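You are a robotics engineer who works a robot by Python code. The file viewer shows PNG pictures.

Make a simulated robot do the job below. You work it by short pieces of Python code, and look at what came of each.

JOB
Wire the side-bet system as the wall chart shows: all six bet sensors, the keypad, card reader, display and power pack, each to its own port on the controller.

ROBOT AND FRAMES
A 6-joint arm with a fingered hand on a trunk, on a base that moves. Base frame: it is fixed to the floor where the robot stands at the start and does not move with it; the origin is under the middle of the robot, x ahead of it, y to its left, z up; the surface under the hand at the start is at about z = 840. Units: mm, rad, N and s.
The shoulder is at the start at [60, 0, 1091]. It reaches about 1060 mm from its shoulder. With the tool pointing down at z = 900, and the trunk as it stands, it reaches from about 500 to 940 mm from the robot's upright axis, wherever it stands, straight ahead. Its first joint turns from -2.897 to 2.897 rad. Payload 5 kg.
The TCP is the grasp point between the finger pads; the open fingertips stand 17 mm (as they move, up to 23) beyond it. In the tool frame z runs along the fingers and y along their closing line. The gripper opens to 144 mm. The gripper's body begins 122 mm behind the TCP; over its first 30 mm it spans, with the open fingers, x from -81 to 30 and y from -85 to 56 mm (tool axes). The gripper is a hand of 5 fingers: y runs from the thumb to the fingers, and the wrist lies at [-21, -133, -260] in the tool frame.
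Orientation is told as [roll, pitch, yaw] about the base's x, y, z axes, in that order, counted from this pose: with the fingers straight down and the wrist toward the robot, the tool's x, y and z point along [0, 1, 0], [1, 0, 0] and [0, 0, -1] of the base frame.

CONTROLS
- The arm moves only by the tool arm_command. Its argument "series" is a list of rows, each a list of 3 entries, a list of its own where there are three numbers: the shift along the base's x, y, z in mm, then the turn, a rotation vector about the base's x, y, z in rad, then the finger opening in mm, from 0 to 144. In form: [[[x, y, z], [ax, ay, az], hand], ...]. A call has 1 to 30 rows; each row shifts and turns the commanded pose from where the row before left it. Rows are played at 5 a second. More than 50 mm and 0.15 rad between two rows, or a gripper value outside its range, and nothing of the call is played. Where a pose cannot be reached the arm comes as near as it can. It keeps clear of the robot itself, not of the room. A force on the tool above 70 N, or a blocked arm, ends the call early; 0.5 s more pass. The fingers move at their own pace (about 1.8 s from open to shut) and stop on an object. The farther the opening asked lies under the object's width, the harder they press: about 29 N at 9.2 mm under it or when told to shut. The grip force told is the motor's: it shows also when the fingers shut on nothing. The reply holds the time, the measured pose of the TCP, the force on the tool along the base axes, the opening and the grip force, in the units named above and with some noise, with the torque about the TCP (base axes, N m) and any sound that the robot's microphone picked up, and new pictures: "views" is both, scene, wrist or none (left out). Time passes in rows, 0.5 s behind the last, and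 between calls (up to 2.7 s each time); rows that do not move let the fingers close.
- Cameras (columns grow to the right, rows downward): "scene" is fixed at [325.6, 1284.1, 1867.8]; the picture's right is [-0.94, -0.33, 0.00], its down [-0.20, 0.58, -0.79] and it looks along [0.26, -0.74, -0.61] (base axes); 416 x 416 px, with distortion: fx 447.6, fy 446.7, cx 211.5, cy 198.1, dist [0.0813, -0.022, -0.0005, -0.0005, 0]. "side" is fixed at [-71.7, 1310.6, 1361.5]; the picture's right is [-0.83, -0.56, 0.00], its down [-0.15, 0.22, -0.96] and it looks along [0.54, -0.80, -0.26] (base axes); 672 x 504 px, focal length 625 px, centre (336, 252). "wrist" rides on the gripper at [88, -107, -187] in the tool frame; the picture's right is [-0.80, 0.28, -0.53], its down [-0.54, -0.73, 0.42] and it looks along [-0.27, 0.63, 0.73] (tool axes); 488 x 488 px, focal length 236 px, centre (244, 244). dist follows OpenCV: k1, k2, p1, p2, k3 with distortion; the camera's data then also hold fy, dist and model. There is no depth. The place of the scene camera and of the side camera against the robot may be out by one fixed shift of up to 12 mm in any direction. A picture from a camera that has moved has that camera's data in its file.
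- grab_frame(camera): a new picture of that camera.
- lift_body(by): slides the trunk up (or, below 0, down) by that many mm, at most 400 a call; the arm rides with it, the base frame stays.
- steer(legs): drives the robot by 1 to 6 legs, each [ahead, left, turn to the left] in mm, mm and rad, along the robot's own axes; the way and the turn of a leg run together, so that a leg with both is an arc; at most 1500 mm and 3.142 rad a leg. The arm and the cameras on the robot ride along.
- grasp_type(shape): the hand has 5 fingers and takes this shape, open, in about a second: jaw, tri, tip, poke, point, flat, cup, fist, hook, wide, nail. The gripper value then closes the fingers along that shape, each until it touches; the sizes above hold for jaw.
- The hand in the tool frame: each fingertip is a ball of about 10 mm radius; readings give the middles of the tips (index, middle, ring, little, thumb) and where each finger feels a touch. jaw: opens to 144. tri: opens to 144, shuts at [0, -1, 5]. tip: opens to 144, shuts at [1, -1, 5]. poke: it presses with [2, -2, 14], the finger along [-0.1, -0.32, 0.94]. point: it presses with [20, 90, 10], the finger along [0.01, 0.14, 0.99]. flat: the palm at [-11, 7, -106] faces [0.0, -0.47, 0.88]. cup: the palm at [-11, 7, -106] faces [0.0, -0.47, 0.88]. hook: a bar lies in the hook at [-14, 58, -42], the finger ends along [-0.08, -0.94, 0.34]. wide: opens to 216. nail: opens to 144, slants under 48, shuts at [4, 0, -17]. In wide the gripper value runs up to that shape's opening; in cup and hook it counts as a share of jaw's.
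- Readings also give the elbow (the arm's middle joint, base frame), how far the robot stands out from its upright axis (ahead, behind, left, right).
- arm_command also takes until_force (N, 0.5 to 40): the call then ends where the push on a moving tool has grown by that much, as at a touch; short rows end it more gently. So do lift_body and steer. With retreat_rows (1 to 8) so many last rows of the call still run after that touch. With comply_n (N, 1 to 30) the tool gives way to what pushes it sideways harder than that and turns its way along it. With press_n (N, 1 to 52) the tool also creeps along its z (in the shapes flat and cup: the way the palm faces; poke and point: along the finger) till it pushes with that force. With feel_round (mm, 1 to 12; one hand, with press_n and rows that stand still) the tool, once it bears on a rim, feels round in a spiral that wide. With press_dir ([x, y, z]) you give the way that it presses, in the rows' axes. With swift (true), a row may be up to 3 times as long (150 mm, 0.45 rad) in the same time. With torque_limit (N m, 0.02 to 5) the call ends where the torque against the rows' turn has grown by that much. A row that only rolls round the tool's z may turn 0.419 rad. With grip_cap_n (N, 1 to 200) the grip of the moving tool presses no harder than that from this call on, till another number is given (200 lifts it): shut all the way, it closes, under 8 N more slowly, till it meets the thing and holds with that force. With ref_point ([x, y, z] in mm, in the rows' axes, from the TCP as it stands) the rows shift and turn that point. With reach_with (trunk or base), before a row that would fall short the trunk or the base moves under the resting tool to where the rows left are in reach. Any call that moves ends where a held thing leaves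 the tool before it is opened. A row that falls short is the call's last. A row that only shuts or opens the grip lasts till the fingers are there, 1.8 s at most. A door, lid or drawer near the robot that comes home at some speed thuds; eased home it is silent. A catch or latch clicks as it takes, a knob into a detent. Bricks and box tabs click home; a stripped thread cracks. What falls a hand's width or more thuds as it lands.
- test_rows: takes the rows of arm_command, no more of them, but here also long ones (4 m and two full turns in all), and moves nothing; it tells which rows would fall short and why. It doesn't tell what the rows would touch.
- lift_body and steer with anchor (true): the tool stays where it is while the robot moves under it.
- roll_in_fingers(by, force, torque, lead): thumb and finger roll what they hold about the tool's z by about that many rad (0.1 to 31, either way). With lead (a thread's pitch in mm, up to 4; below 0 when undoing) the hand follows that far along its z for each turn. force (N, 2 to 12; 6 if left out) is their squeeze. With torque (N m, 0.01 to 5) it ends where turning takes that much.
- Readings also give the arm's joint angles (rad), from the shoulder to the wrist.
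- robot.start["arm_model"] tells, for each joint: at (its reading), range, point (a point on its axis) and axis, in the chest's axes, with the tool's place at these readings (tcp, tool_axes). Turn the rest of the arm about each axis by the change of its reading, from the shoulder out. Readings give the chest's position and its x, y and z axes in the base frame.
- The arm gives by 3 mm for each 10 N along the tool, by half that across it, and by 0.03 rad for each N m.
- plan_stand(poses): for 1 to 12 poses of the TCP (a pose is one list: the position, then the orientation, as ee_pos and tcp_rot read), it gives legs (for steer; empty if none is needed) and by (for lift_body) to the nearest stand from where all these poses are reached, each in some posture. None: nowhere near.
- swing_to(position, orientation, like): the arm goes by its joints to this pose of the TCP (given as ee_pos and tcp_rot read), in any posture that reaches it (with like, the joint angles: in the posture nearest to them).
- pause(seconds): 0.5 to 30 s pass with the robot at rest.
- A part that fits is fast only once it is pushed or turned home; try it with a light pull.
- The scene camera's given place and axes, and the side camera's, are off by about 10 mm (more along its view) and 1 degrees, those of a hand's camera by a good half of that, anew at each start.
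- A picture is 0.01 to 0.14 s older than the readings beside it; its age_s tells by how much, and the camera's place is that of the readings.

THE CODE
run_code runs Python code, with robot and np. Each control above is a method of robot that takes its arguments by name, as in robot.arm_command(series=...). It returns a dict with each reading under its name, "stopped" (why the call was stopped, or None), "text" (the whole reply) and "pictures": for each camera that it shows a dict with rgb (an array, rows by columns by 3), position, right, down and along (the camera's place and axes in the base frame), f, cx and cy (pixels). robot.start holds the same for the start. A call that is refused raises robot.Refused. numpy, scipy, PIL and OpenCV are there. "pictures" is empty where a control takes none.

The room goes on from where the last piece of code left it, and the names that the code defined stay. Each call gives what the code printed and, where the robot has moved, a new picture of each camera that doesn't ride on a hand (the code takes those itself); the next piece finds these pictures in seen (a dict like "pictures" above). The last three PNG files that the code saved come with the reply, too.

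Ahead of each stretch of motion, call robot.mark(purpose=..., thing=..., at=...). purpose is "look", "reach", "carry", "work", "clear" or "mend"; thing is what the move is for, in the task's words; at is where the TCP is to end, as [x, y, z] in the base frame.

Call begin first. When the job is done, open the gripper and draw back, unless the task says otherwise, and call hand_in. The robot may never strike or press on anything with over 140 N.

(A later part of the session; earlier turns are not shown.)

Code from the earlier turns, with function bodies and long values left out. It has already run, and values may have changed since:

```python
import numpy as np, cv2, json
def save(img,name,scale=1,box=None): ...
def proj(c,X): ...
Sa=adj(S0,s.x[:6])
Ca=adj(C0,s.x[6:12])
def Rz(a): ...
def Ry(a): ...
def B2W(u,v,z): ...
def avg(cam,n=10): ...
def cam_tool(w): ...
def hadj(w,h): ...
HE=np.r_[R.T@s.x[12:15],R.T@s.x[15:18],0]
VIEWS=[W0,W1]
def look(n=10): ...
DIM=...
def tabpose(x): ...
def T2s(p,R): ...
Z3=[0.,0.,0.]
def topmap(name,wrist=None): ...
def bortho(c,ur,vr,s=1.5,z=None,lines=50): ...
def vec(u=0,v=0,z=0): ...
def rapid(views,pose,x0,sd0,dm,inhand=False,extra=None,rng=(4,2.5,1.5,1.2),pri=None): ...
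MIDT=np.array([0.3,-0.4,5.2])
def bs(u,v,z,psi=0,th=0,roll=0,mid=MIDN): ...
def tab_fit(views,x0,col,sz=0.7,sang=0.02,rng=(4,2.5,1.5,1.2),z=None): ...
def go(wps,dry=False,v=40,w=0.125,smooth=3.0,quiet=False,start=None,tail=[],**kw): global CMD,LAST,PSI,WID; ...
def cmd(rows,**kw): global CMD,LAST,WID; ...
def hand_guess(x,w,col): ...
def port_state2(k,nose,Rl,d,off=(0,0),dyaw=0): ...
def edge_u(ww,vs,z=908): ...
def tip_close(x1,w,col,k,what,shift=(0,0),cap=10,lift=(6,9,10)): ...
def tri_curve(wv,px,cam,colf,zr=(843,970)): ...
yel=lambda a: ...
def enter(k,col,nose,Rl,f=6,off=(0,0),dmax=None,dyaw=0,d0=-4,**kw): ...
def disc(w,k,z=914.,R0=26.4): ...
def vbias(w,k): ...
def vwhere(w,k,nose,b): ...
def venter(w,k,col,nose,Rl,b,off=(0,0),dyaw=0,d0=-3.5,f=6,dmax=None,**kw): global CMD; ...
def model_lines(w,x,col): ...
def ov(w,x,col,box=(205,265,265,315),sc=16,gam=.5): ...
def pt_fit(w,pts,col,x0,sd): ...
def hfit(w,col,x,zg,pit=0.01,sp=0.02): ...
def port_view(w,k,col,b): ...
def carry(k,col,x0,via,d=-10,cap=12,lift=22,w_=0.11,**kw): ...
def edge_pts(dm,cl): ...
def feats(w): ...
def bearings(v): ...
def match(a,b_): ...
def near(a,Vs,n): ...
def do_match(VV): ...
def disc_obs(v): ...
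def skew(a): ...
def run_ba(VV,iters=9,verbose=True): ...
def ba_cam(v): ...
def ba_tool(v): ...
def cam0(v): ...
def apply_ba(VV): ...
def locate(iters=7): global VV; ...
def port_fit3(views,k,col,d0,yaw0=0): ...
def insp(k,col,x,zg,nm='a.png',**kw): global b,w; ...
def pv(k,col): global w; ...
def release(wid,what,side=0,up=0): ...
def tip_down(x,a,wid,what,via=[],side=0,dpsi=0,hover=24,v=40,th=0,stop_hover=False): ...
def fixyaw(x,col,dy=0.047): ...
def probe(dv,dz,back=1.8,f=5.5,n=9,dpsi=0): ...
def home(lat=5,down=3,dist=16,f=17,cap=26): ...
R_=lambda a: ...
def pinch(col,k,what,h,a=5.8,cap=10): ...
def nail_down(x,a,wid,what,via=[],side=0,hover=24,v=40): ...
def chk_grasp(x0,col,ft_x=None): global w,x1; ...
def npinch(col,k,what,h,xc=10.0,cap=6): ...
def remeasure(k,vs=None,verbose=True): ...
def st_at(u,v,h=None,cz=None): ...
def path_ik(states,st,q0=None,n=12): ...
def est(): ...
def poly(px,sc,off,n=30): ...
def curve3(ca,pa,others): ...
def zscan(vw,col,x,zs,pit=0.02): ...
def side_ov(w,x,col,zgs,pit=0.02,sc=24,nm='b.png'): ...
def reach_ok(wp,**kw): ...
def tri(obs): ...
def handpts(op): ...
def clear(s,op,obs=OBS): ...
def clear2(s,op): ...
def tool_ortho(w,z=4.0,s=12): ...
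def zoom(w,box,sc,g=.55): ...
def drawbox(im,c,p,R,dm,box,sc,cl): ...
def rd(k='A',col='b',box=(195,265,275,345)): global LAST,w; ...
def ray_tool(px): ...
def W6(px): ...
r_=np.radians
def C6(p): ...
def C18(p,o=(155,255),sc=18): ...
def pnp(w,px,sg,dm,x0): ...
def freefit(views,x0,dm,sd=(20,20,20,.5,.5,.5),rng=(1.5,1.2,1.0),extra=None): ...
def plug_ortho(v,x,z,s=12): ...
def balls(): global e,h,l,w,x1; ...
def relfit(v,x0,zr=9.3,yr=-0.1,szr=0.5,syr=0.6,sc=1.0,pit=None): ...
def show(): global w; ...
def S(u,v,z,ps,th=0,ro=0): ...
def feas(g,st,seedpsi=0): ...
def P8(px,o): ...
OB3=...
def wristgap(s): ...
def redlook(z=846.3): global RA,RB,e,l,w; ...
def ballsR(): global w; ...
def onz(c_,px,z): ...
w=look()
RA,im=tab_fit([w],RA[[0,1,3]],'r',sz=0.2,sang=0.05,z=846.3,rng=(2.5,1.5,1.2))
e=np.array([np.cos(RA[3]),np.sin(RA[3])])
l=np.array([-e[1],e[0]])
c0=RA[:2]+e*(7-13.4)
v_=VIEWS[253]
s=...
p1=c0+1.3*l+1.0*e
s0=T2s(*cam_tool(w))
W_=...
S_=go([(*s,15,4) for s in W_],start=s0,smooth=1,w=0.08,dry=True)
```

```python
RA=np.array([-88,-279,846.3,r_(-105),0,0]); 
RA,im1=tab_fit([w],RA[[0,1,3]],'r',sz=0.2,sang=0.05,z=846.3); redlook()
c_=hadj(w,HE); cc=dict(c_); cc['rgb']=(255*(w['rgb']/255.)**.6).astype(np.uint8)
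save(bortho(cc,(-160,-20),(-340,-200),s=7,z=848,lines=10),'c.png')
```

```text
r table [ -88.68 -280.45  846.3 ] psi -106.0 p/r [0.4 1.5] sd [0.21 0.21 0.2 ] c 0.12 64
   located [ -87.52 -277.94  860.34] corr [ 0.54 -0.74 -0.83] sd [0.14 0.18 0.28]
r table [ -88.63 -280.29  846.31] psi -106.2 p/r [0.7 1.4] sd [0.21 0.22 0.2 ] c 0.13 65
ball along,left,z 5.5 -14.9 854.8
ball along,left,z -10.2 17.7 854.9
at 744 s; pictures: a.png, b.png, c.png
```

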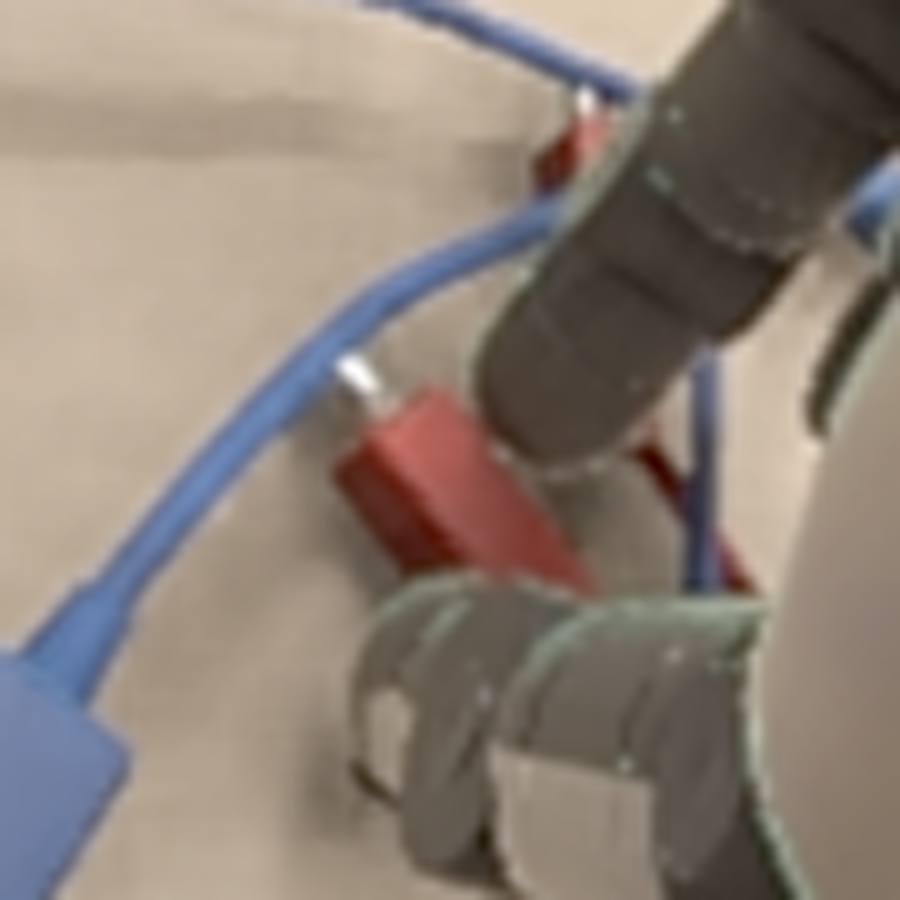

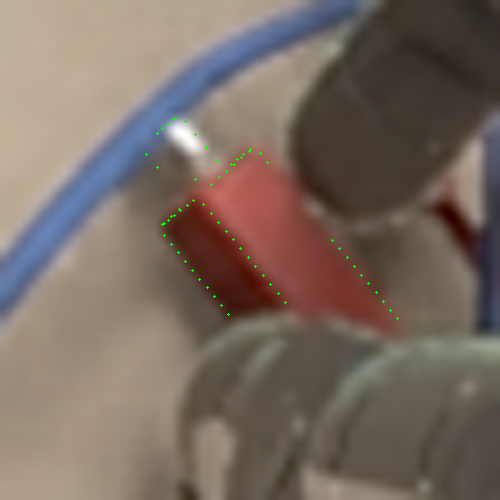

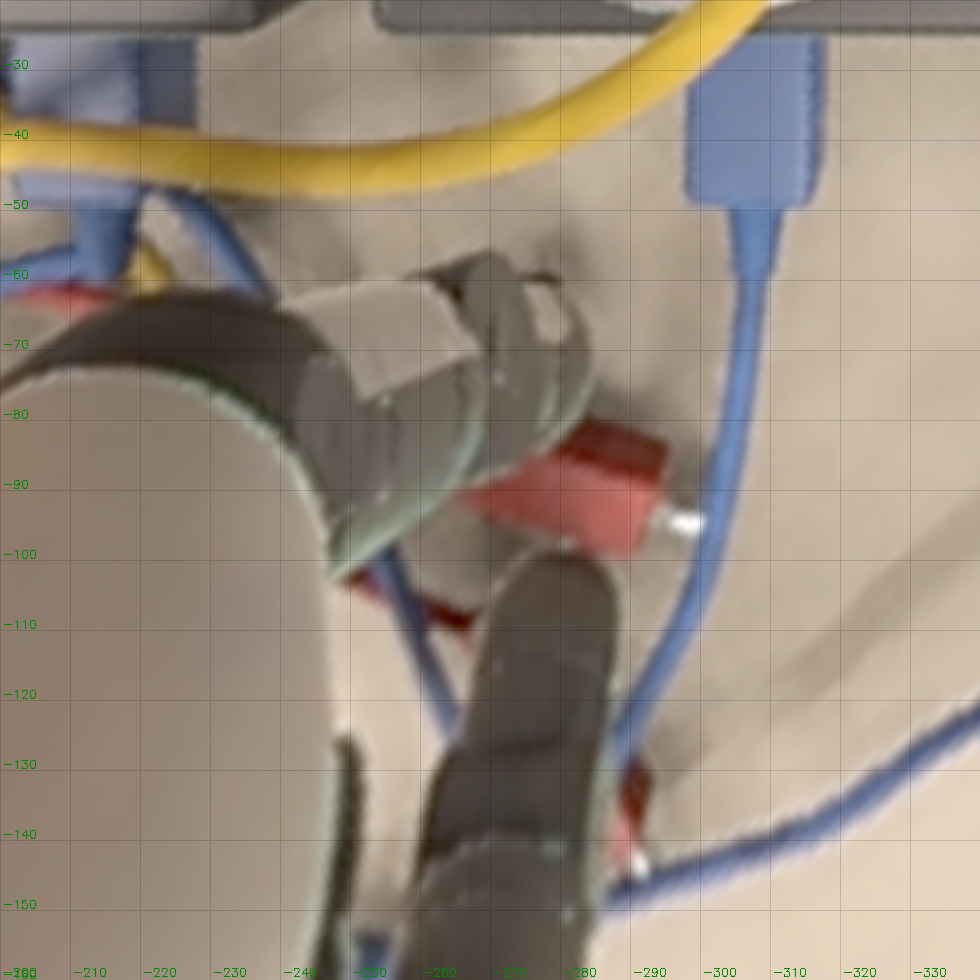

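```python
c0=RA[:2]+e*(7.5-13.4); print(c0)
for du in(0,-5,-8):
  for ps in(-102,-98,-95,-92,-88):
    print(du,ps,[wristgap(bs(c0[0]+du,c0[1],852.3,r_(ps),r_(th),r_(ro),mid=MIDT)) for th,ro in((0,-2.5),(0,-2),(-4,-2.5),(4,-2.5),(8,-2.5))])
```

```text
[ -86.98 -274.62]
0 -102 [62.1, 64.7, 66.0, 57.8, 53.1]
0 -98 [61.9, 64.4, 64.5, 58.7, 55.8]
0 -95 [62.1, 64.7, 63.9, 59.9, 59.3]
0 -92 [62.7, 65.3, 63.6, 61.6, 64.1]
0 -88 [64.1, 66.6, 63.8, 65.7, 71.7]
-5 -102 [66.7, 69.2, 70.6, 62.4, 57.8]
-5 -98 [66.5, 69.0, 69.1, 63.4, 60.4]
-5 -95 [66.7, 69.2, 68.5, 64.5, 63.9]
-5 -92 [67.3, 69.9, 68.2, 66.2, 68.5]
-5 -88 [68.7, 71.2, 68.4, 70.2, 76.0]
-8 -102 [69.5, 72.0, 73.4, 65.2, 60.6]
-8 -98 [69.2, 71.8, 71.9, 66.2, 63.2]
-8 -95 [69.5, 72.0, 71.2, 67.3, 66.7]
-8 -92 [70.1, 72.6, 71.0, 69.0, 71.2]
-8 -88 [71.5, 74.0, 71.1, 73.0, 78.6]
at 744 s; pictures: none, as the robot has not moved
```

```python
s0=T2s(*cam_tool(w)); c0=RA[:2]+e*(8-13.4)
t=bs(c0[0]-2.5,c0[1],853.8,r_(-97),r_(-1),r_(-2.2),mid=MIDT); print(wristgap(t))
robot.mark(purpose='reach',thing='red lead plug',at=[float(q) for q in B2W(*t[:3])])
go([(*t,15,4)],start=s0,smooth=1,w=0.08,until_force=5)
redlook(); print(wristgap(T2s(*cam_tool(w))))
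```

```text
67.1
rows 5 ikerr 0.0 margins [2.48 0.96 0.79 1.77 0.46 1.03] min|j6| 2.22 maxstep 0.06 end [ 0.38  1.1   0.    0.83 -1.06  2.4   1.98]
t 745.1 pos [ -89.  -276.7  859.2] F [0.2 0.1 1. ] T [ 0.04  0.02 -0.01] w 14.4 g 0.1 tips [0.8, 17.0, 6.3] [0.0, -19.1, 4.6]
   err [ 1.3  -1.88  0.33] [ 0.1 -0.2 -0.2]
   located [ -89.4  -275.63  859.39] corr [-0.9   0.1   0.28] sd [0.2  0.24 0.3 ]
r table [ -90.12 -278.94  846.32] psi -109.4 p/r [1.1 0.8] sd [0.2  0.26 0.2 ] c 0.2 60
ball along,left,z 1.1 -17.1 853.8
ball along,left,z -7.6 18.0 854.0
65.9
at 745 s; pictures: scene, side, a.png, b.png
```

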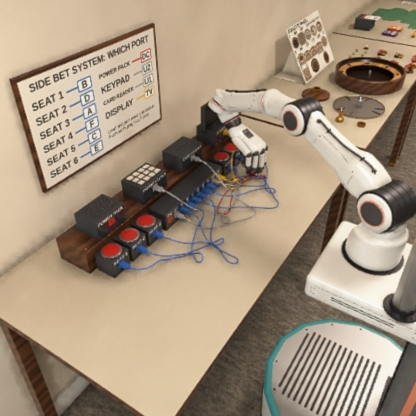

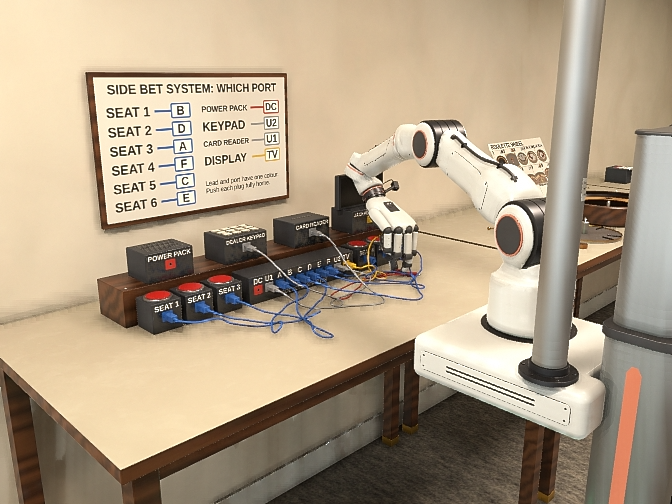

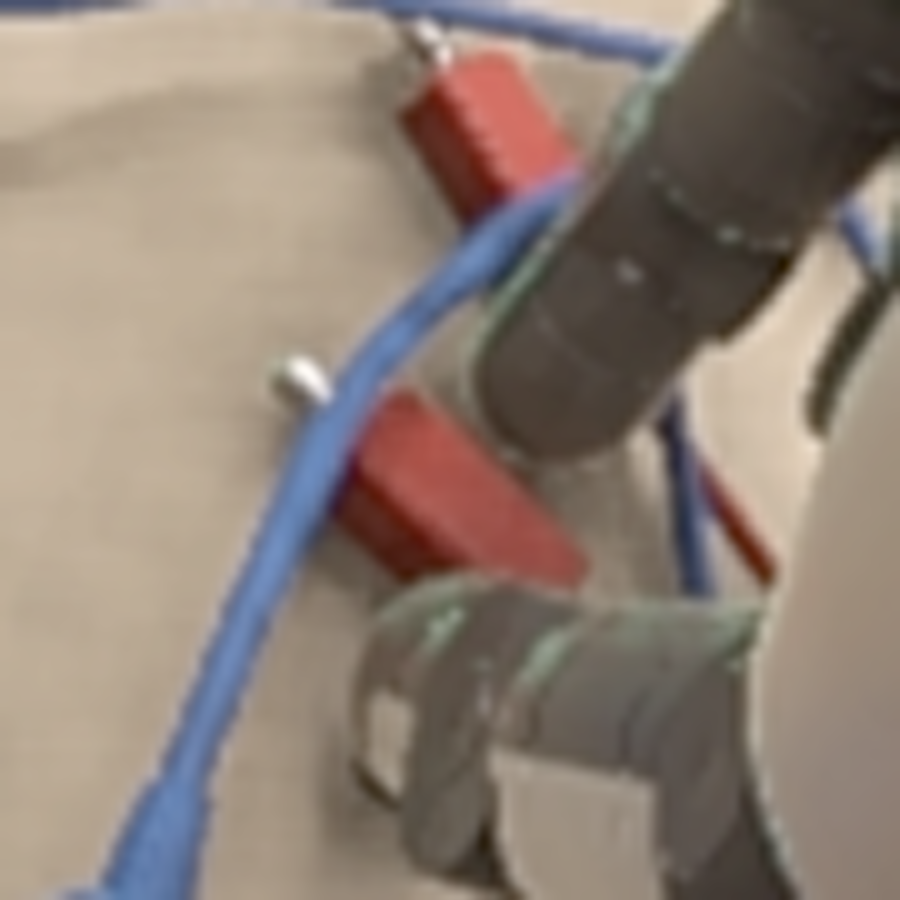

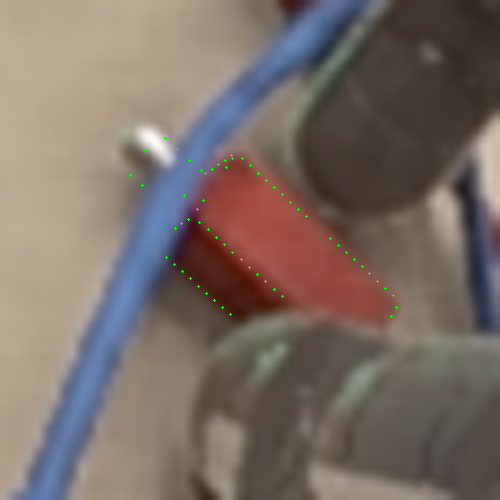

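```python
dB=-2.6*e-0.5*l
cmd([[vec(*(dB/2)),[0,0,-0.055],15.],[vec(*(dB/2),-0.6),[0,0,-0.055],15.]])
cmd([[Z3,Z3,15.]]*2+[[Z3,Z3,0.]],press_n=5,grip_cap_n=10)
RA[3]+=0.03; redlook(); s0=T2s(*cam_tool(w)); print(wristgap(s0),np.degrees(s0[3:]))
```

```text
t 745.8 pos [ -88.8 -273.4  859. ] F [ 1.2 -0.5  2. ] T [-0.01 -0.06 -0.01] w 14.5 g 0.1 tips [0.8, 17.0, 6.3] [0.0, -19.1, 4.6]
   > touch: [-, -, -, -, [5.3, -23.1, 17.6]]
t 747.5 pos [ -88.6 -273.7  858.9] F [ 1.3 -1.1  4.1] T [-0.04 -0.09  0.  ] w 6.9 g 9.7 tips [2.3, 10.1, 5.4] [-0.4, -17.1, 4.6]
   > mean force: [0.92, -0.77, 4.28]
   > touch: [[2.1, 3.5, 5.7], -, -, -, [1.4, -11.9, 9.0]]
   located [ -88.63 -272.35  858.82] corr [ 0.33  0.74 -0.25] sd [0.24 0.23 0.29]
r table [ -89.02 -279.6   846.3 ] psi -107.3 p/r [-1.  -0.7] sd [0.34 0.34 0.2 ] c 0.14 49
ball along,left,z -4.1 -11.9 853.7
ball along,left,z -8.7 15.1 853.6
67.7 [-103.25   -1.08   -2.04]
at 747 s; pictures: scene, side, a.png, b.png
```

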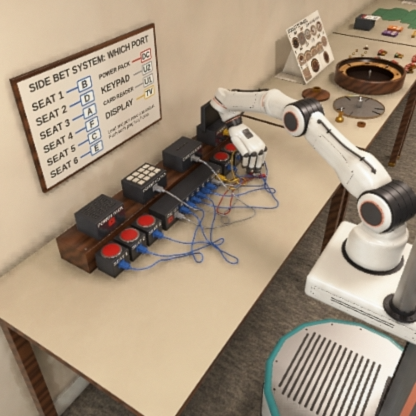

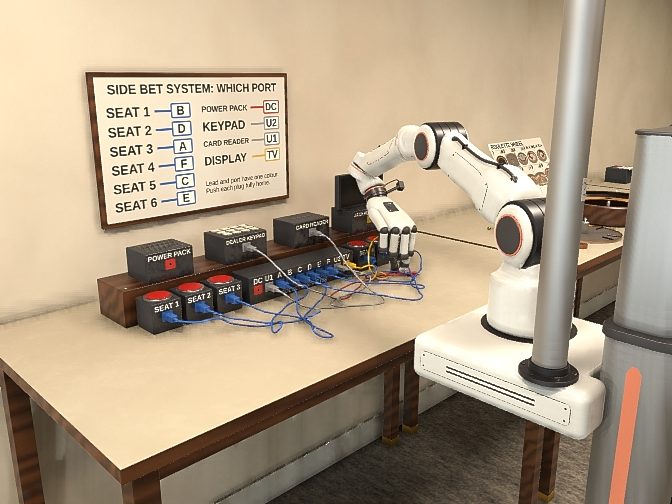

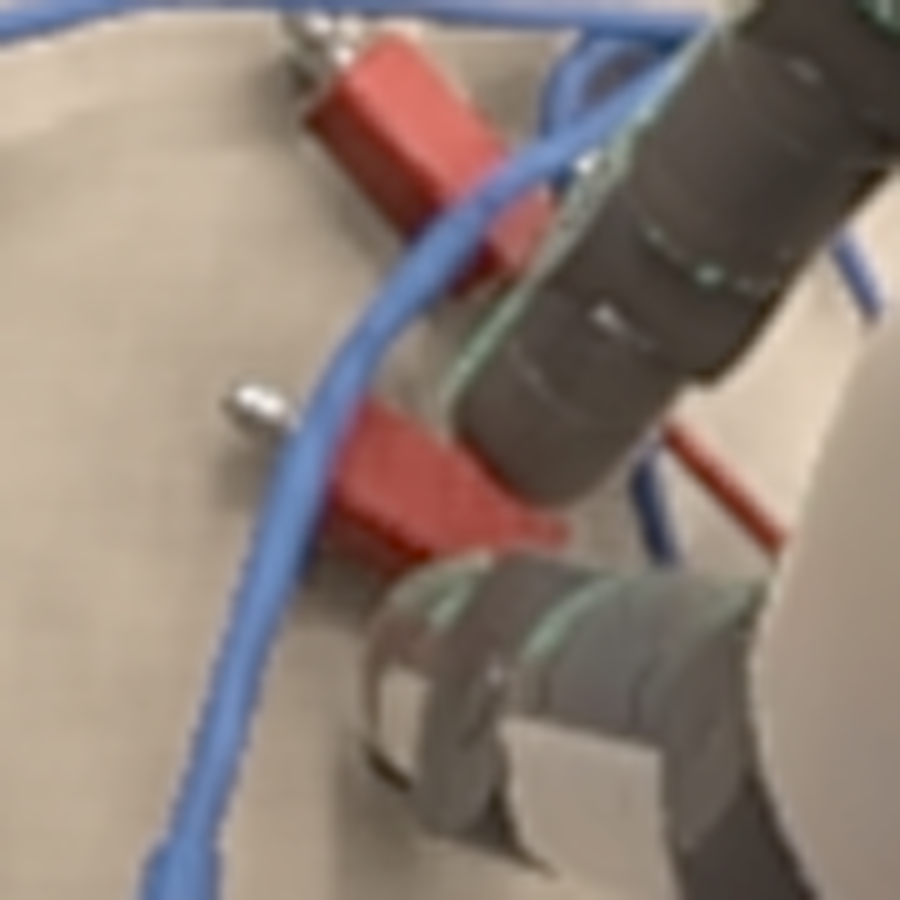

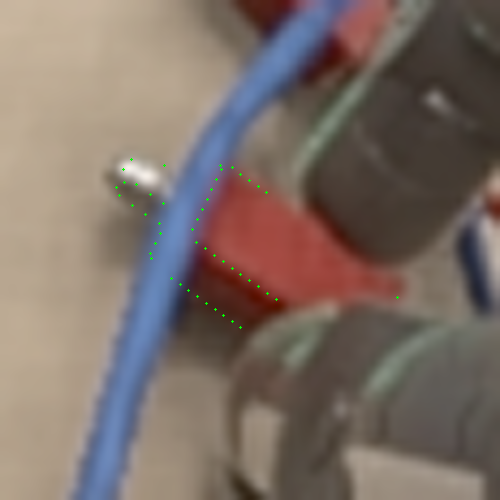

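```python
xr=hand_guess(RA,w,'r'); print(xr[:3],np.degrees(xr[3:]))
a_=s0.copy(); a_[2]+=5; a_[:2]+=-2*e
b_=s0.copy(); b_[2]+=10; b_[:2]+=-9*e
c_=s0.copy(); c_[2]+=30; c_[:2]+=-10*e; c_[3]=r_(-100); c_[5]=r_(-1); c_[4]=r_(2)
print([wristgap(s) for s in(a_,b_,c_)])
robot.mark(purpose='carry',thing='red lead',at=[float(q) for q in B2W(*c_[:3])])
go([(*a_,0,5),(*b_,0,6),(*c_,0,8)],start=s0,smooth=1,grip_cap_n=11)
w=look(); locate(); save(zoom(w,(190,245,280,335),10,.65),'a.png')
xr,nose,Rl,im=hfit(w,'r',xr,11.8,sp=0.1); save(ov(w,xr,'r',(202,262,262,322),10),'b.png')
sd=avg('side',10); save(zoom(sd,(340,230,440,300),10,.8),'c.png')
```

```text
[ 7.38 -1.73 12.33] [-4.05 -1.93  1.38]
[69.4, 70.2, 84.6]
rows 7 ikerr 0.0 margins [2.46 0.94 0.75 1.8  0.39 0.95] min|j6| 2.41 maxstep 0.02 end [ 0.36  1.04  0.    0.86 -1.06  2.41  2.06]
t 749.2 pos [ -86.1 -261.1  886.3] F [-0.1 -0.5 -0.8] T [-0.03 -0.02  0.01] w 5.5 g 10.9 tips [2.0, 10.6, 5.8] [-0.6, -16.2, 3.6]
   > touch: [[2.5, 3.9, 6.5], -, -, -, [-0.1, -7.8, 7.4]]
   err [-0.83  0.38 -2.36] [-0.1 -0.2 -0.3]
   located [ -85.84 -262.32  886.74] corr [1.56 0.46 0.56] sd [0.2  0.24 0.3 ]
inhand [ 7.37 -1.23 12.24] ypr [-5.3  3.1  2.5] sd [1.9 3.2 1.5] nose [28.95  0.76 13.4 ] c 0.18 79
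at 750 s; pictures: scene, side, a.png, b.png, c.png
```

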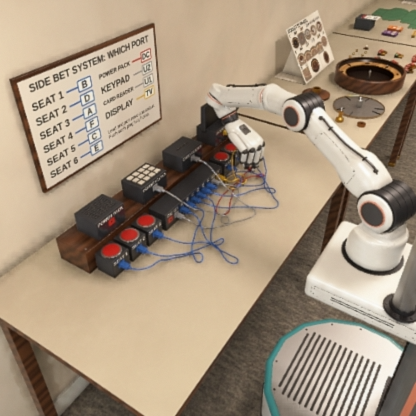

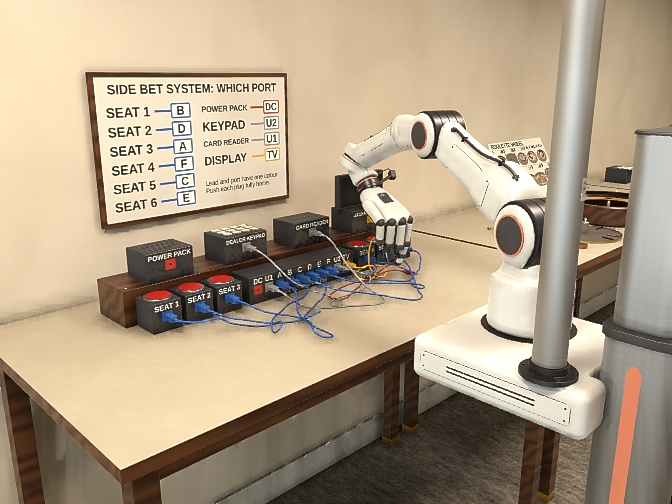

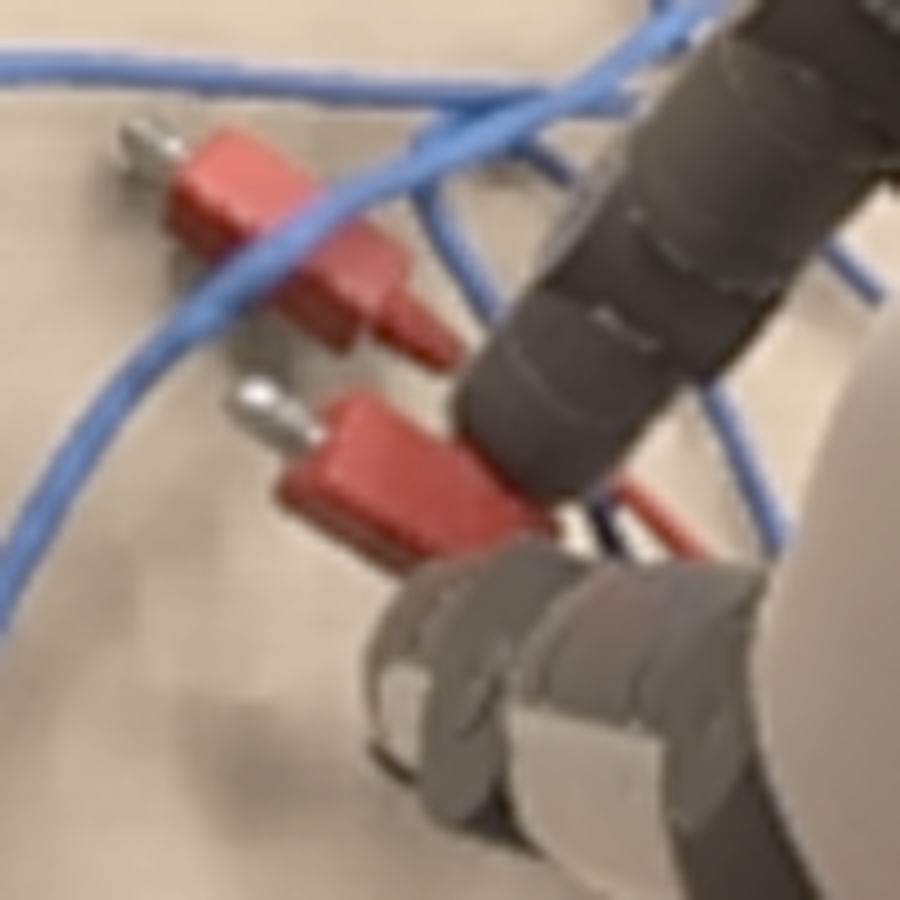

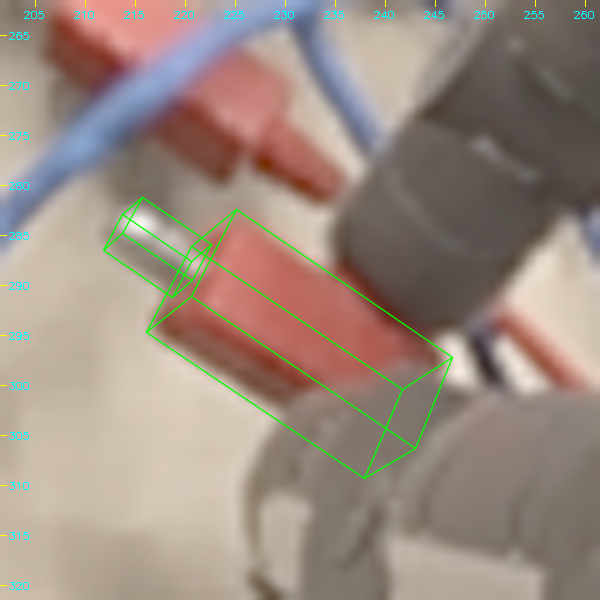

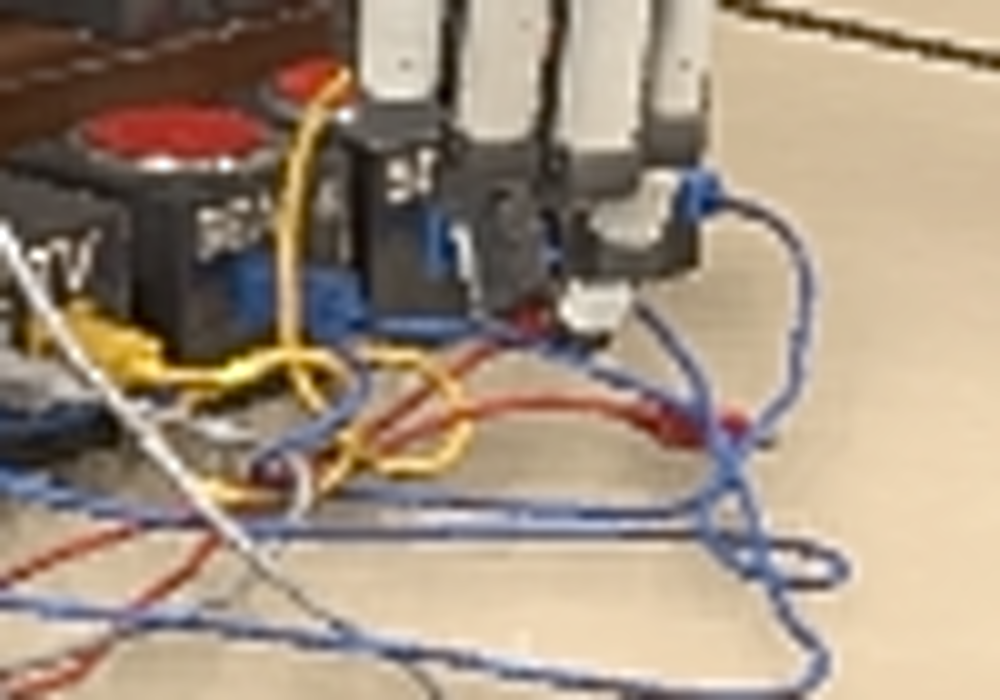

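```python
s0=T2s(*cam_tool(w))
wp=[(-92,-280,900,r_(-100),r_(5),r_(-1),0,10),(-125,-380,905,r_(-100),r_(8),r_(-1),0,20)]
S_=go(wp,start=s0,smooth=1.5,dry=True); print([wristgap(s[:6]) for s in S_])
robot.mark(purpose='carry',thing='red lead',at=[float(q) for q in B2W(*wp[-1][:3])])
go(wp,start=s0,smooth=1.5,until_force=3)
w=look(); save(zoom(w,(190,245,280,335),10,.65),'a.png')
c,s_=topmap(''); save(bortho(c,(-330,60),(-480,260),s=1.6),'b.png')
sd=avg('side',10); save(zoom(sd,(310,220,460,320),8,.8),'c.png')
```

```text
rows 10 ikerr 0.0 margins [2.37 1.01 0.78 1.64 0.44 0.94] min|j6| 2.4 maxstep 0.02 end [ 0.49  1.05  0.    0.82 -1.22  2.4   1.97]
every row is in reach
fingertips at the last pose, as now bent (base frame): [[624.0, -246.0, 899.0], [648.0, -227.0, 985.0], [661.0, -205.0, 992.0], [668.0, -190.0, 996.0], [651.0, -253.0, 900.0]]
[83.8, 87.8, 92.3, 96.6, 100.6, 104.8, 109.0, 113.4, 117.2, 118.5]
rows 10 ikerr 0.0 margins [2.37 1.01 0.78 1.64 0.44 0.94] min|j6| 2.4 maxstep 0.02 end [ 0.49  1.05  0.    0.82 -1.22  2.4   1.97]
t 751.2 pos [ -91.1 -278.2  897.9] F [-0.5 -0.2 -0.1] T [-0.01 -0.   -0.02] w 0.0 g 7.0 tips [1.9, 8.4, 5.7] [-0.5, -11.5, 4.5]
   > stopped in row 4: the held thing left the tool; the commanded pose is now the measured one
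at 751 s; pictures: scene, side, a.png, b.png, c.png
```

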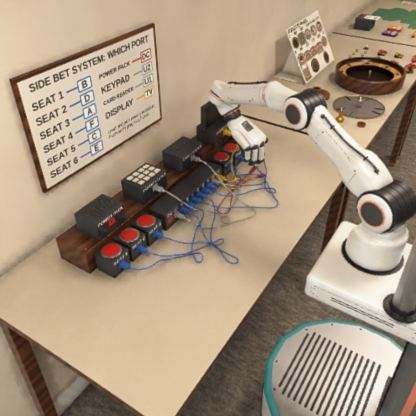

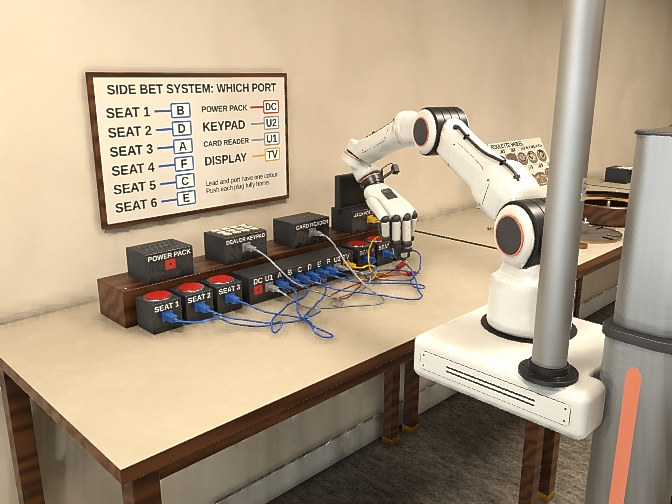

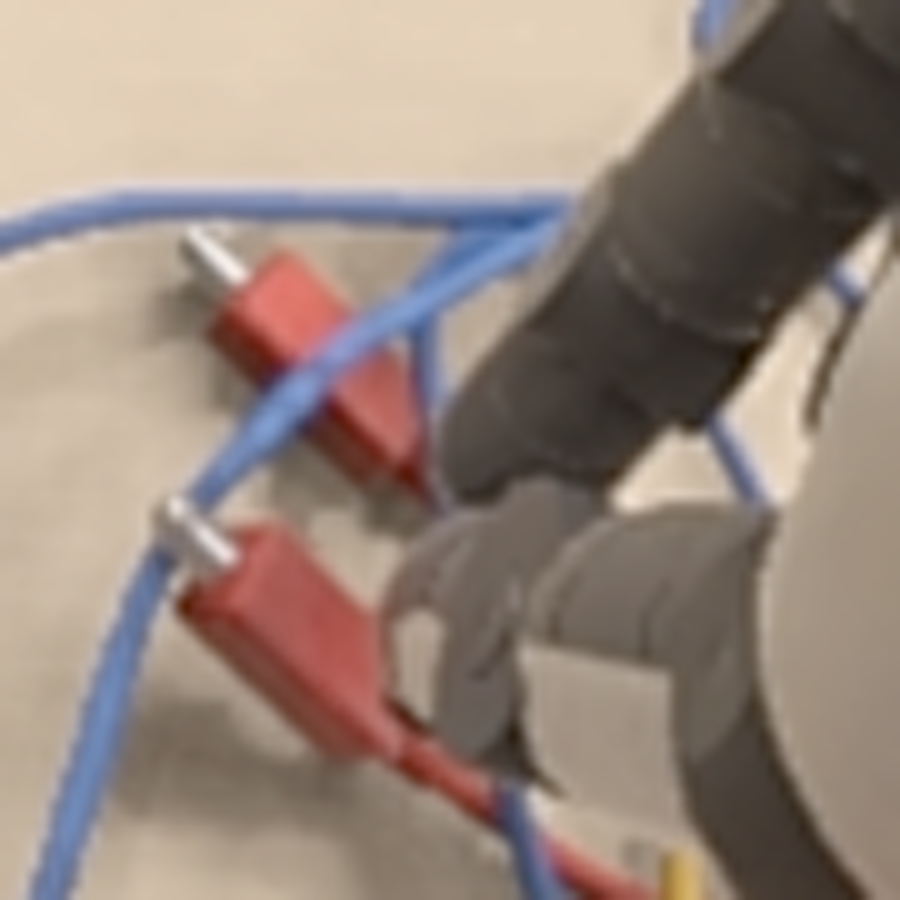

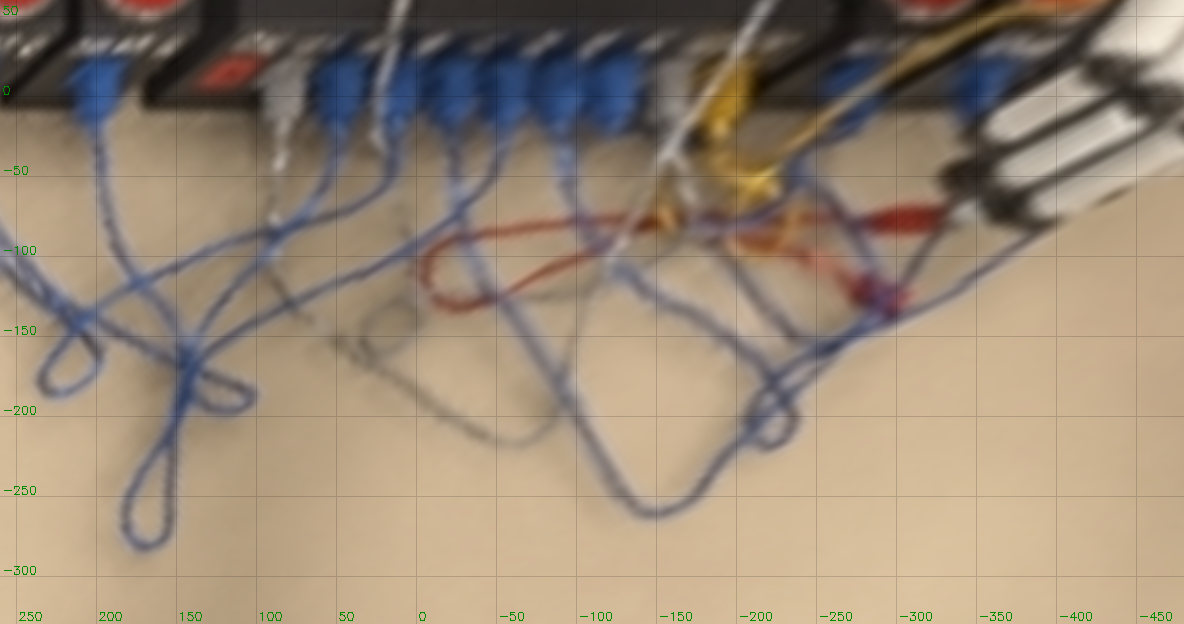

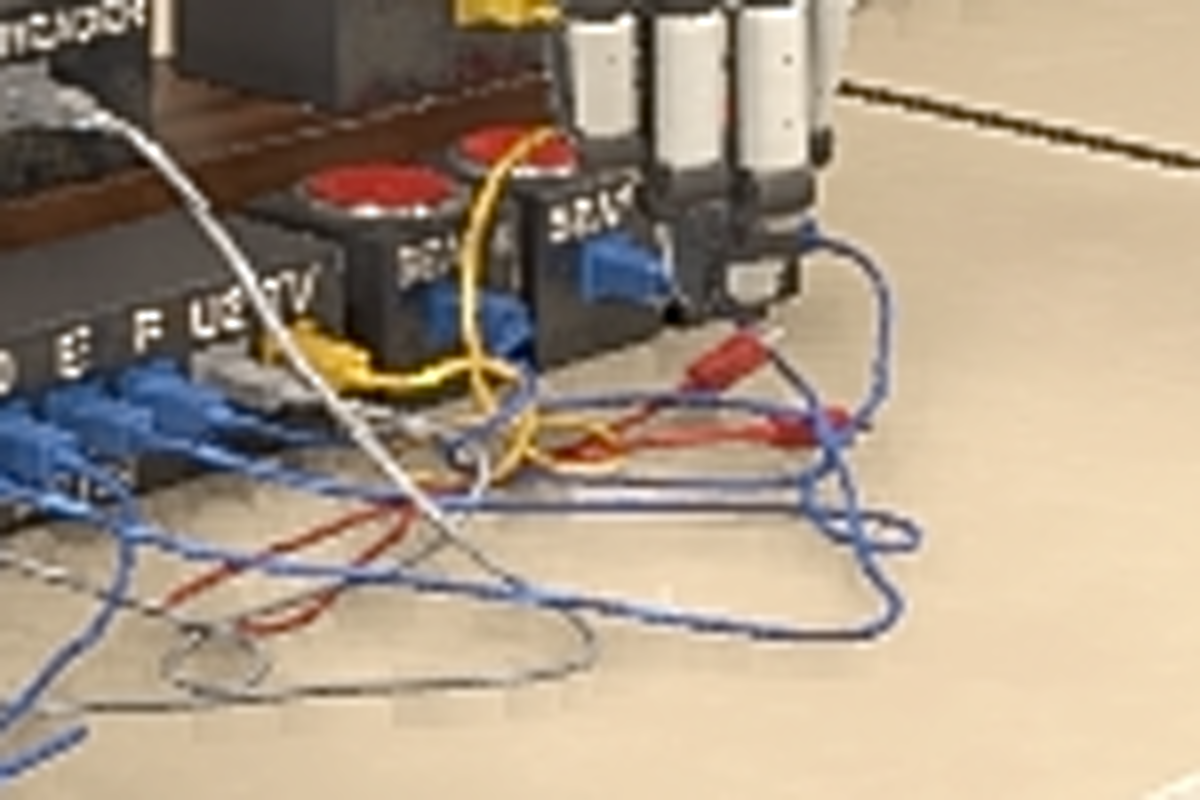

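```python
w=look(20); locate(); c_=hadj(w,HE); sd=avg('side',20); sa=dict(Sa); sa['rgb']=sd['rgb']; sc=avg('scene',20); ca=dict(Ca); ca['rgb']=sc['rgb']
save(zoom(sd,(360,245,430,295),16,.8),'a.png'); save(zoom(w,(195,255,275,345),11,.65),'b.png')
p=proj(ca,B2W(-85,-280,855)[None])[0]; print(p); x0_,y0_=int(p[0])-22,int(p[1])-22; save(zoom(sc,(x0_,y0_,x0_+44,y0_+44),20,.8),'c.png'); print(x0_,y0_)
```

```text
   located [ -90.99 -278.89  898.12] corr [-0.52 -0.1  -0.14] sd [0.2  0.21 0.29]
[250.99 170.99]
228 148
at 751 s; pictures: a.png, b.png, c.png
```

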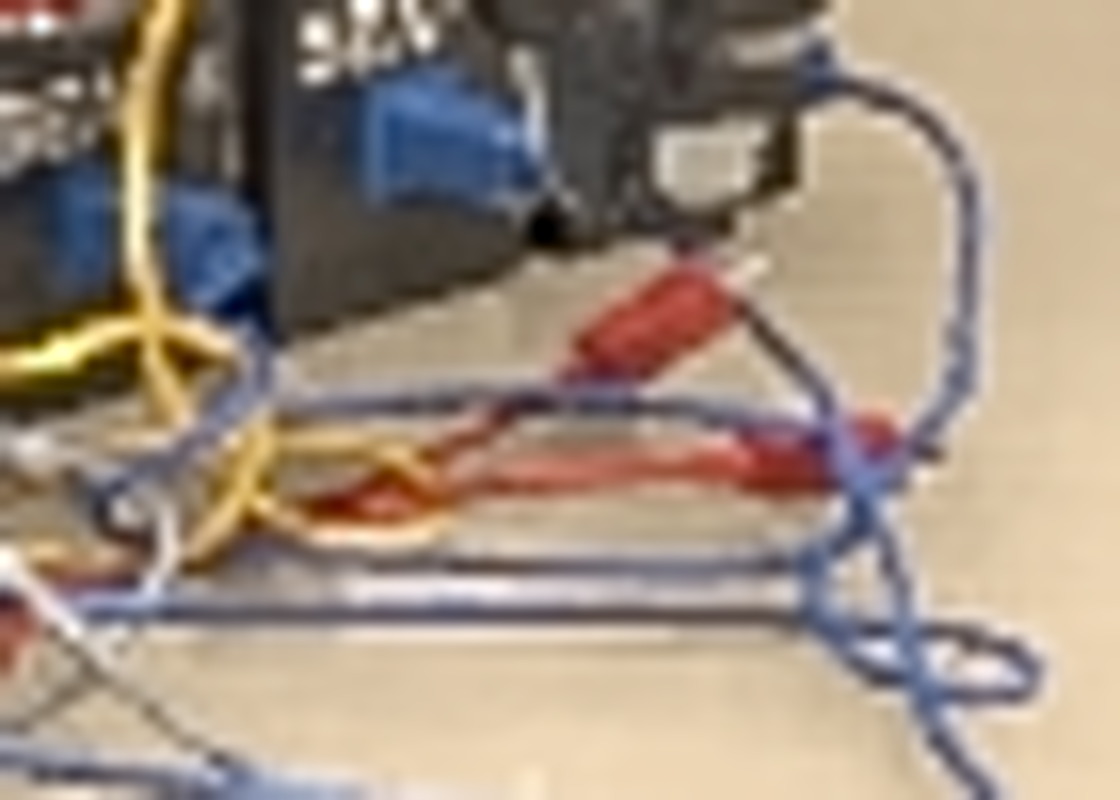

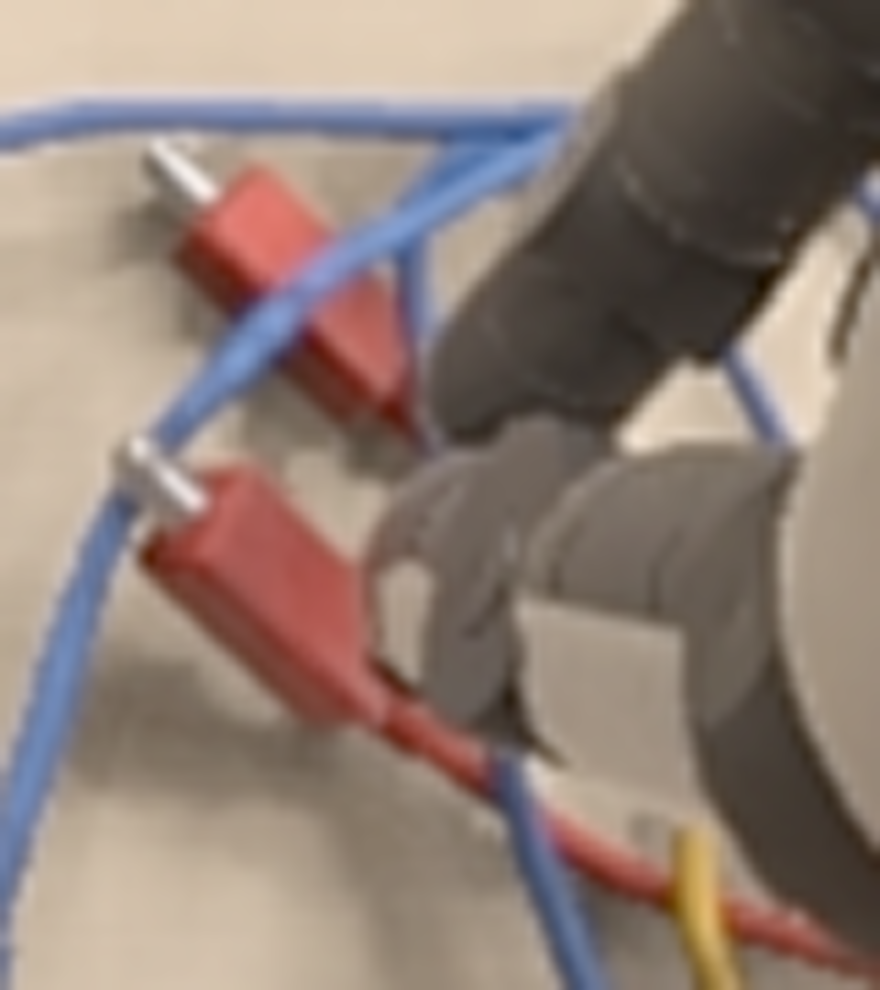

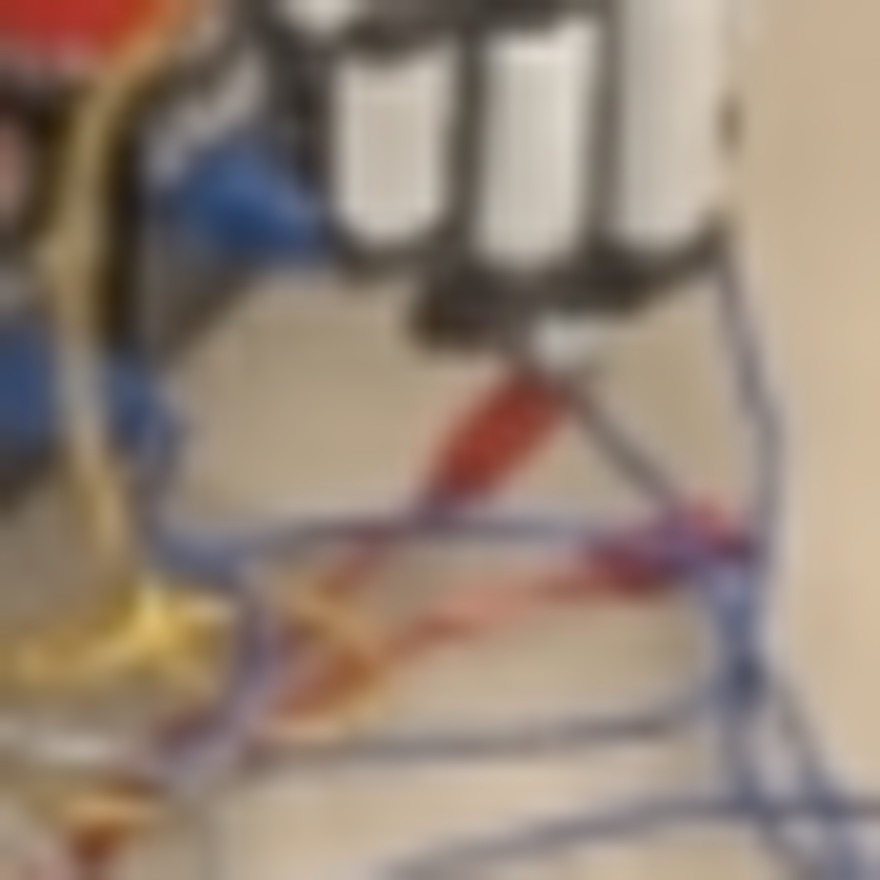

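```python
def px(q,off,sc): return (np.array(q,float)+.5)/sc-.5+off
for nm,a,b_ in [('nose',(130,455),(757,260)),('front',(205,520),(712,290)),('centre',(275,595),(655,330)),('rear',(350,680),(600,365)),('Rb nose',(150,150),(935,452))]:
    qa=px(a,(195,255),11); qb=px(b_,(360,245),16); P=tri([(c_,qa),(sa,qb)]); print(nm,P.round(1),(proj(sa,B2W(*P)[None])[0]-qb).round(2),(proj(c_,B2W(*P)[None])[0]-qa).round(2))
dm=DIM['r'].copy()
best=[]
for ro in(-0.6,-0.3,0,0.3,0.6):
    x0=np.array([-82,-285,861,r_(-105),r_(-22),ro])
    x,sd_,im,cst,n=rapid([w],lambda x,w:tabpose(x),x0,np.array([20,20,1.0,.5,.15,.5]),dm,False,None,(3,2,1.5,1.2)); print(x[:3],np.degrees(x[3:]).round(1),round(cst,3),n); best.append((cst,x,im))
save(np.hstack([b[2] for b in best]),'a.png',0.7)
```

```text
nose [ -91.1 -308.4  869.9] [-0.36  0.03] [-0.35 -0.85]
front [ -89.  -298.9  866. ] [-0.39  0.02] [-0.38 -0.89]
centre [ -85.9 -288.3  860.4] [-0.2  -0.01] [-0.19 -0.42]
rear [ -82.2 -277.6  855.6] [-0.36 -0.01] [-0.37 -0.78]
Rb nose [-134.6 -306.7  845.4] [ 0.21 -0.07] [0.2  0.51]
[ -81.19 -283.75  861.01] [-107.   -17.3  -26.9] 0.044 44
[ -84.54 -286.44  860.76] [-97.7 -31.8  -1.5] 0.134 78
[ -84.55 -286.44  860.76] [-97.7 -31.8  -1.4] 0.13 79
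[ -84.02 -285.44  860.94] [-102.9  -23.7    0.5] 0.16 73
[ -84.61 -286.38  860.86] [-105.   -20.9   26.5] 0.147 72
at 751 s; pictures: a.png
```

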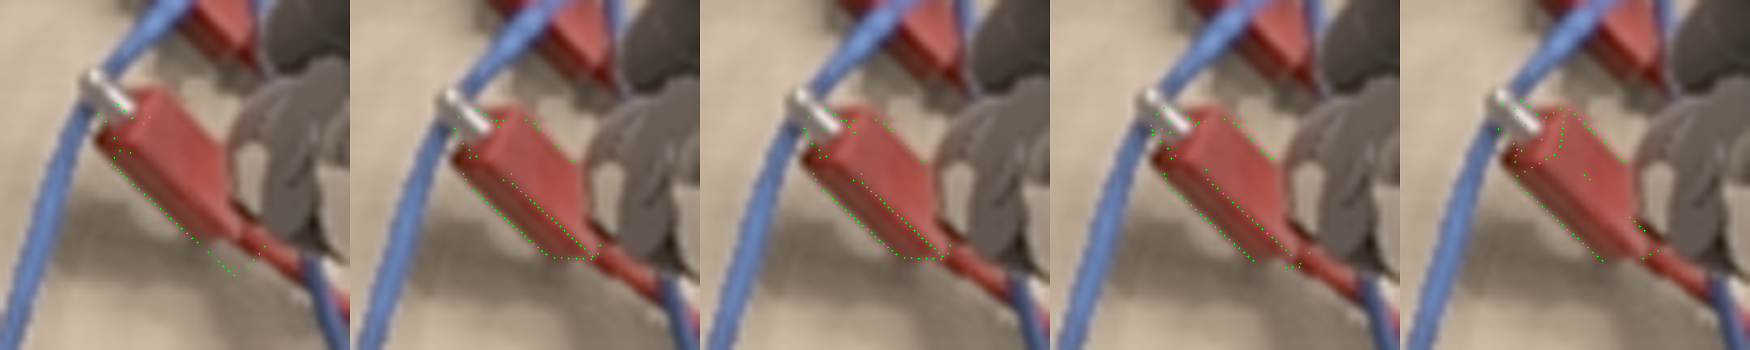

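```python
RP=np.array([-84.5,-286.5,860.8,r_(-104),r_(-25),0.])
def lean_pose(x,a,up,th=None,ro=0.0,side=0):
    R=Rz(x[3])@Ry(x[4]); P=x[:3]+R@np.array([a-13.4,side,up])
    return bs(*P,x[3],-x[4] if th is None else th,ro,mid=MIDT)
t=lean_pose(RP,6.8,1.0,ro=r_(-1.5)); hv=lean_pose(RP,7.5,19,ro=r_(-1.0))
print(t[:3],wristgap(t),clear(t,19,OB3))
s0=T2s(*cam_tool(w))
S_=go([(*hv,19,10)],start=s0,smooth=1.5,dry=True); print([wristgap(s[:6]) for s in S_])
robot.mark(purpose='mend',thing='red lead plug',at=[float(q) for q in B2W(*t[:3])])
go([(*hv,19,10)],start=s0,smooth=1.5,w=0.1)
w0_=w; w=look(20); locate(); save(zoom(w,(195,255,275,345),11,.65),'a.png')
x,sd_,im,cst,n=rapid([w0_,w],lambda x,w:tabpose(x),RP,np.array([20,20,2.0,.3,.15,.3]),DIM['r'],False,None,(3,2,1.5,1.2)); print(x[:3],np.degrees(x[3:]).round(1),sd_,round(cst,3),n); save(im,'b.png')
sd=avg('side',10); save(zoom(sd,(360,245,430,295),16,.8),'c.png')
```

```text
[ -82.62 -277.82  863.51] 66.7 {'S45': 7.5, 'S5p': 19.2, 'S5r': 18.7, 'S4p': 19.1}
rows 5 ikerr 0.0 margins [2.51 0.95 0.81 1.59 0.45 0.61] min|j6| 2.37 maxstep 0.1 end [ 0.24  1.11  0.    0.84 -1.27  2.41  2.39]
every row is in reach
fingertips at the last pose, as now bent (base frame): [[693.0, -150.0, 875.0], [724.0, -117.0, 935.0], [741.0, -95.0, 936.0], [750.0, -80.0, 938.0], [711.0, -156.0, 875.0]]
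[89.1, 77.5, 70.4, 72.8, 75.5]
rows 6 ikerr 0.0 margins [2.51 0.95 0.81 1.59 0.45 0.61] min|j6| 2.37 maxstep 0.08 end [ 0.24  1.11  0.    0.84 -1.27  2.41  2.39]
t 752.8 pos [ -81.2 -270.   879.9] F [ 0.4  0.2 -0.9] T [-0.01 -0.01  0.04] w 19.8 g 0.0 tips [0.2, 19.5, 5.3] [0.4, -20.4, 4.1]
   err [ 0.5  -0.19 -0.21] [0.1 0.  0.1]
   located [ -81.25 -270.87  879.76] corr [-1.01  0.53  0.25] sd [0.16 0.32 0.4 ]
[ -84.83 -288.33  862.53] [-106.   -20.2    0.8] [0.32 0.17 0.69 0.02 0.03 0.03] 0.119 164
at 753 s; pictures: scene, side, a.png, b.png, c.png
```

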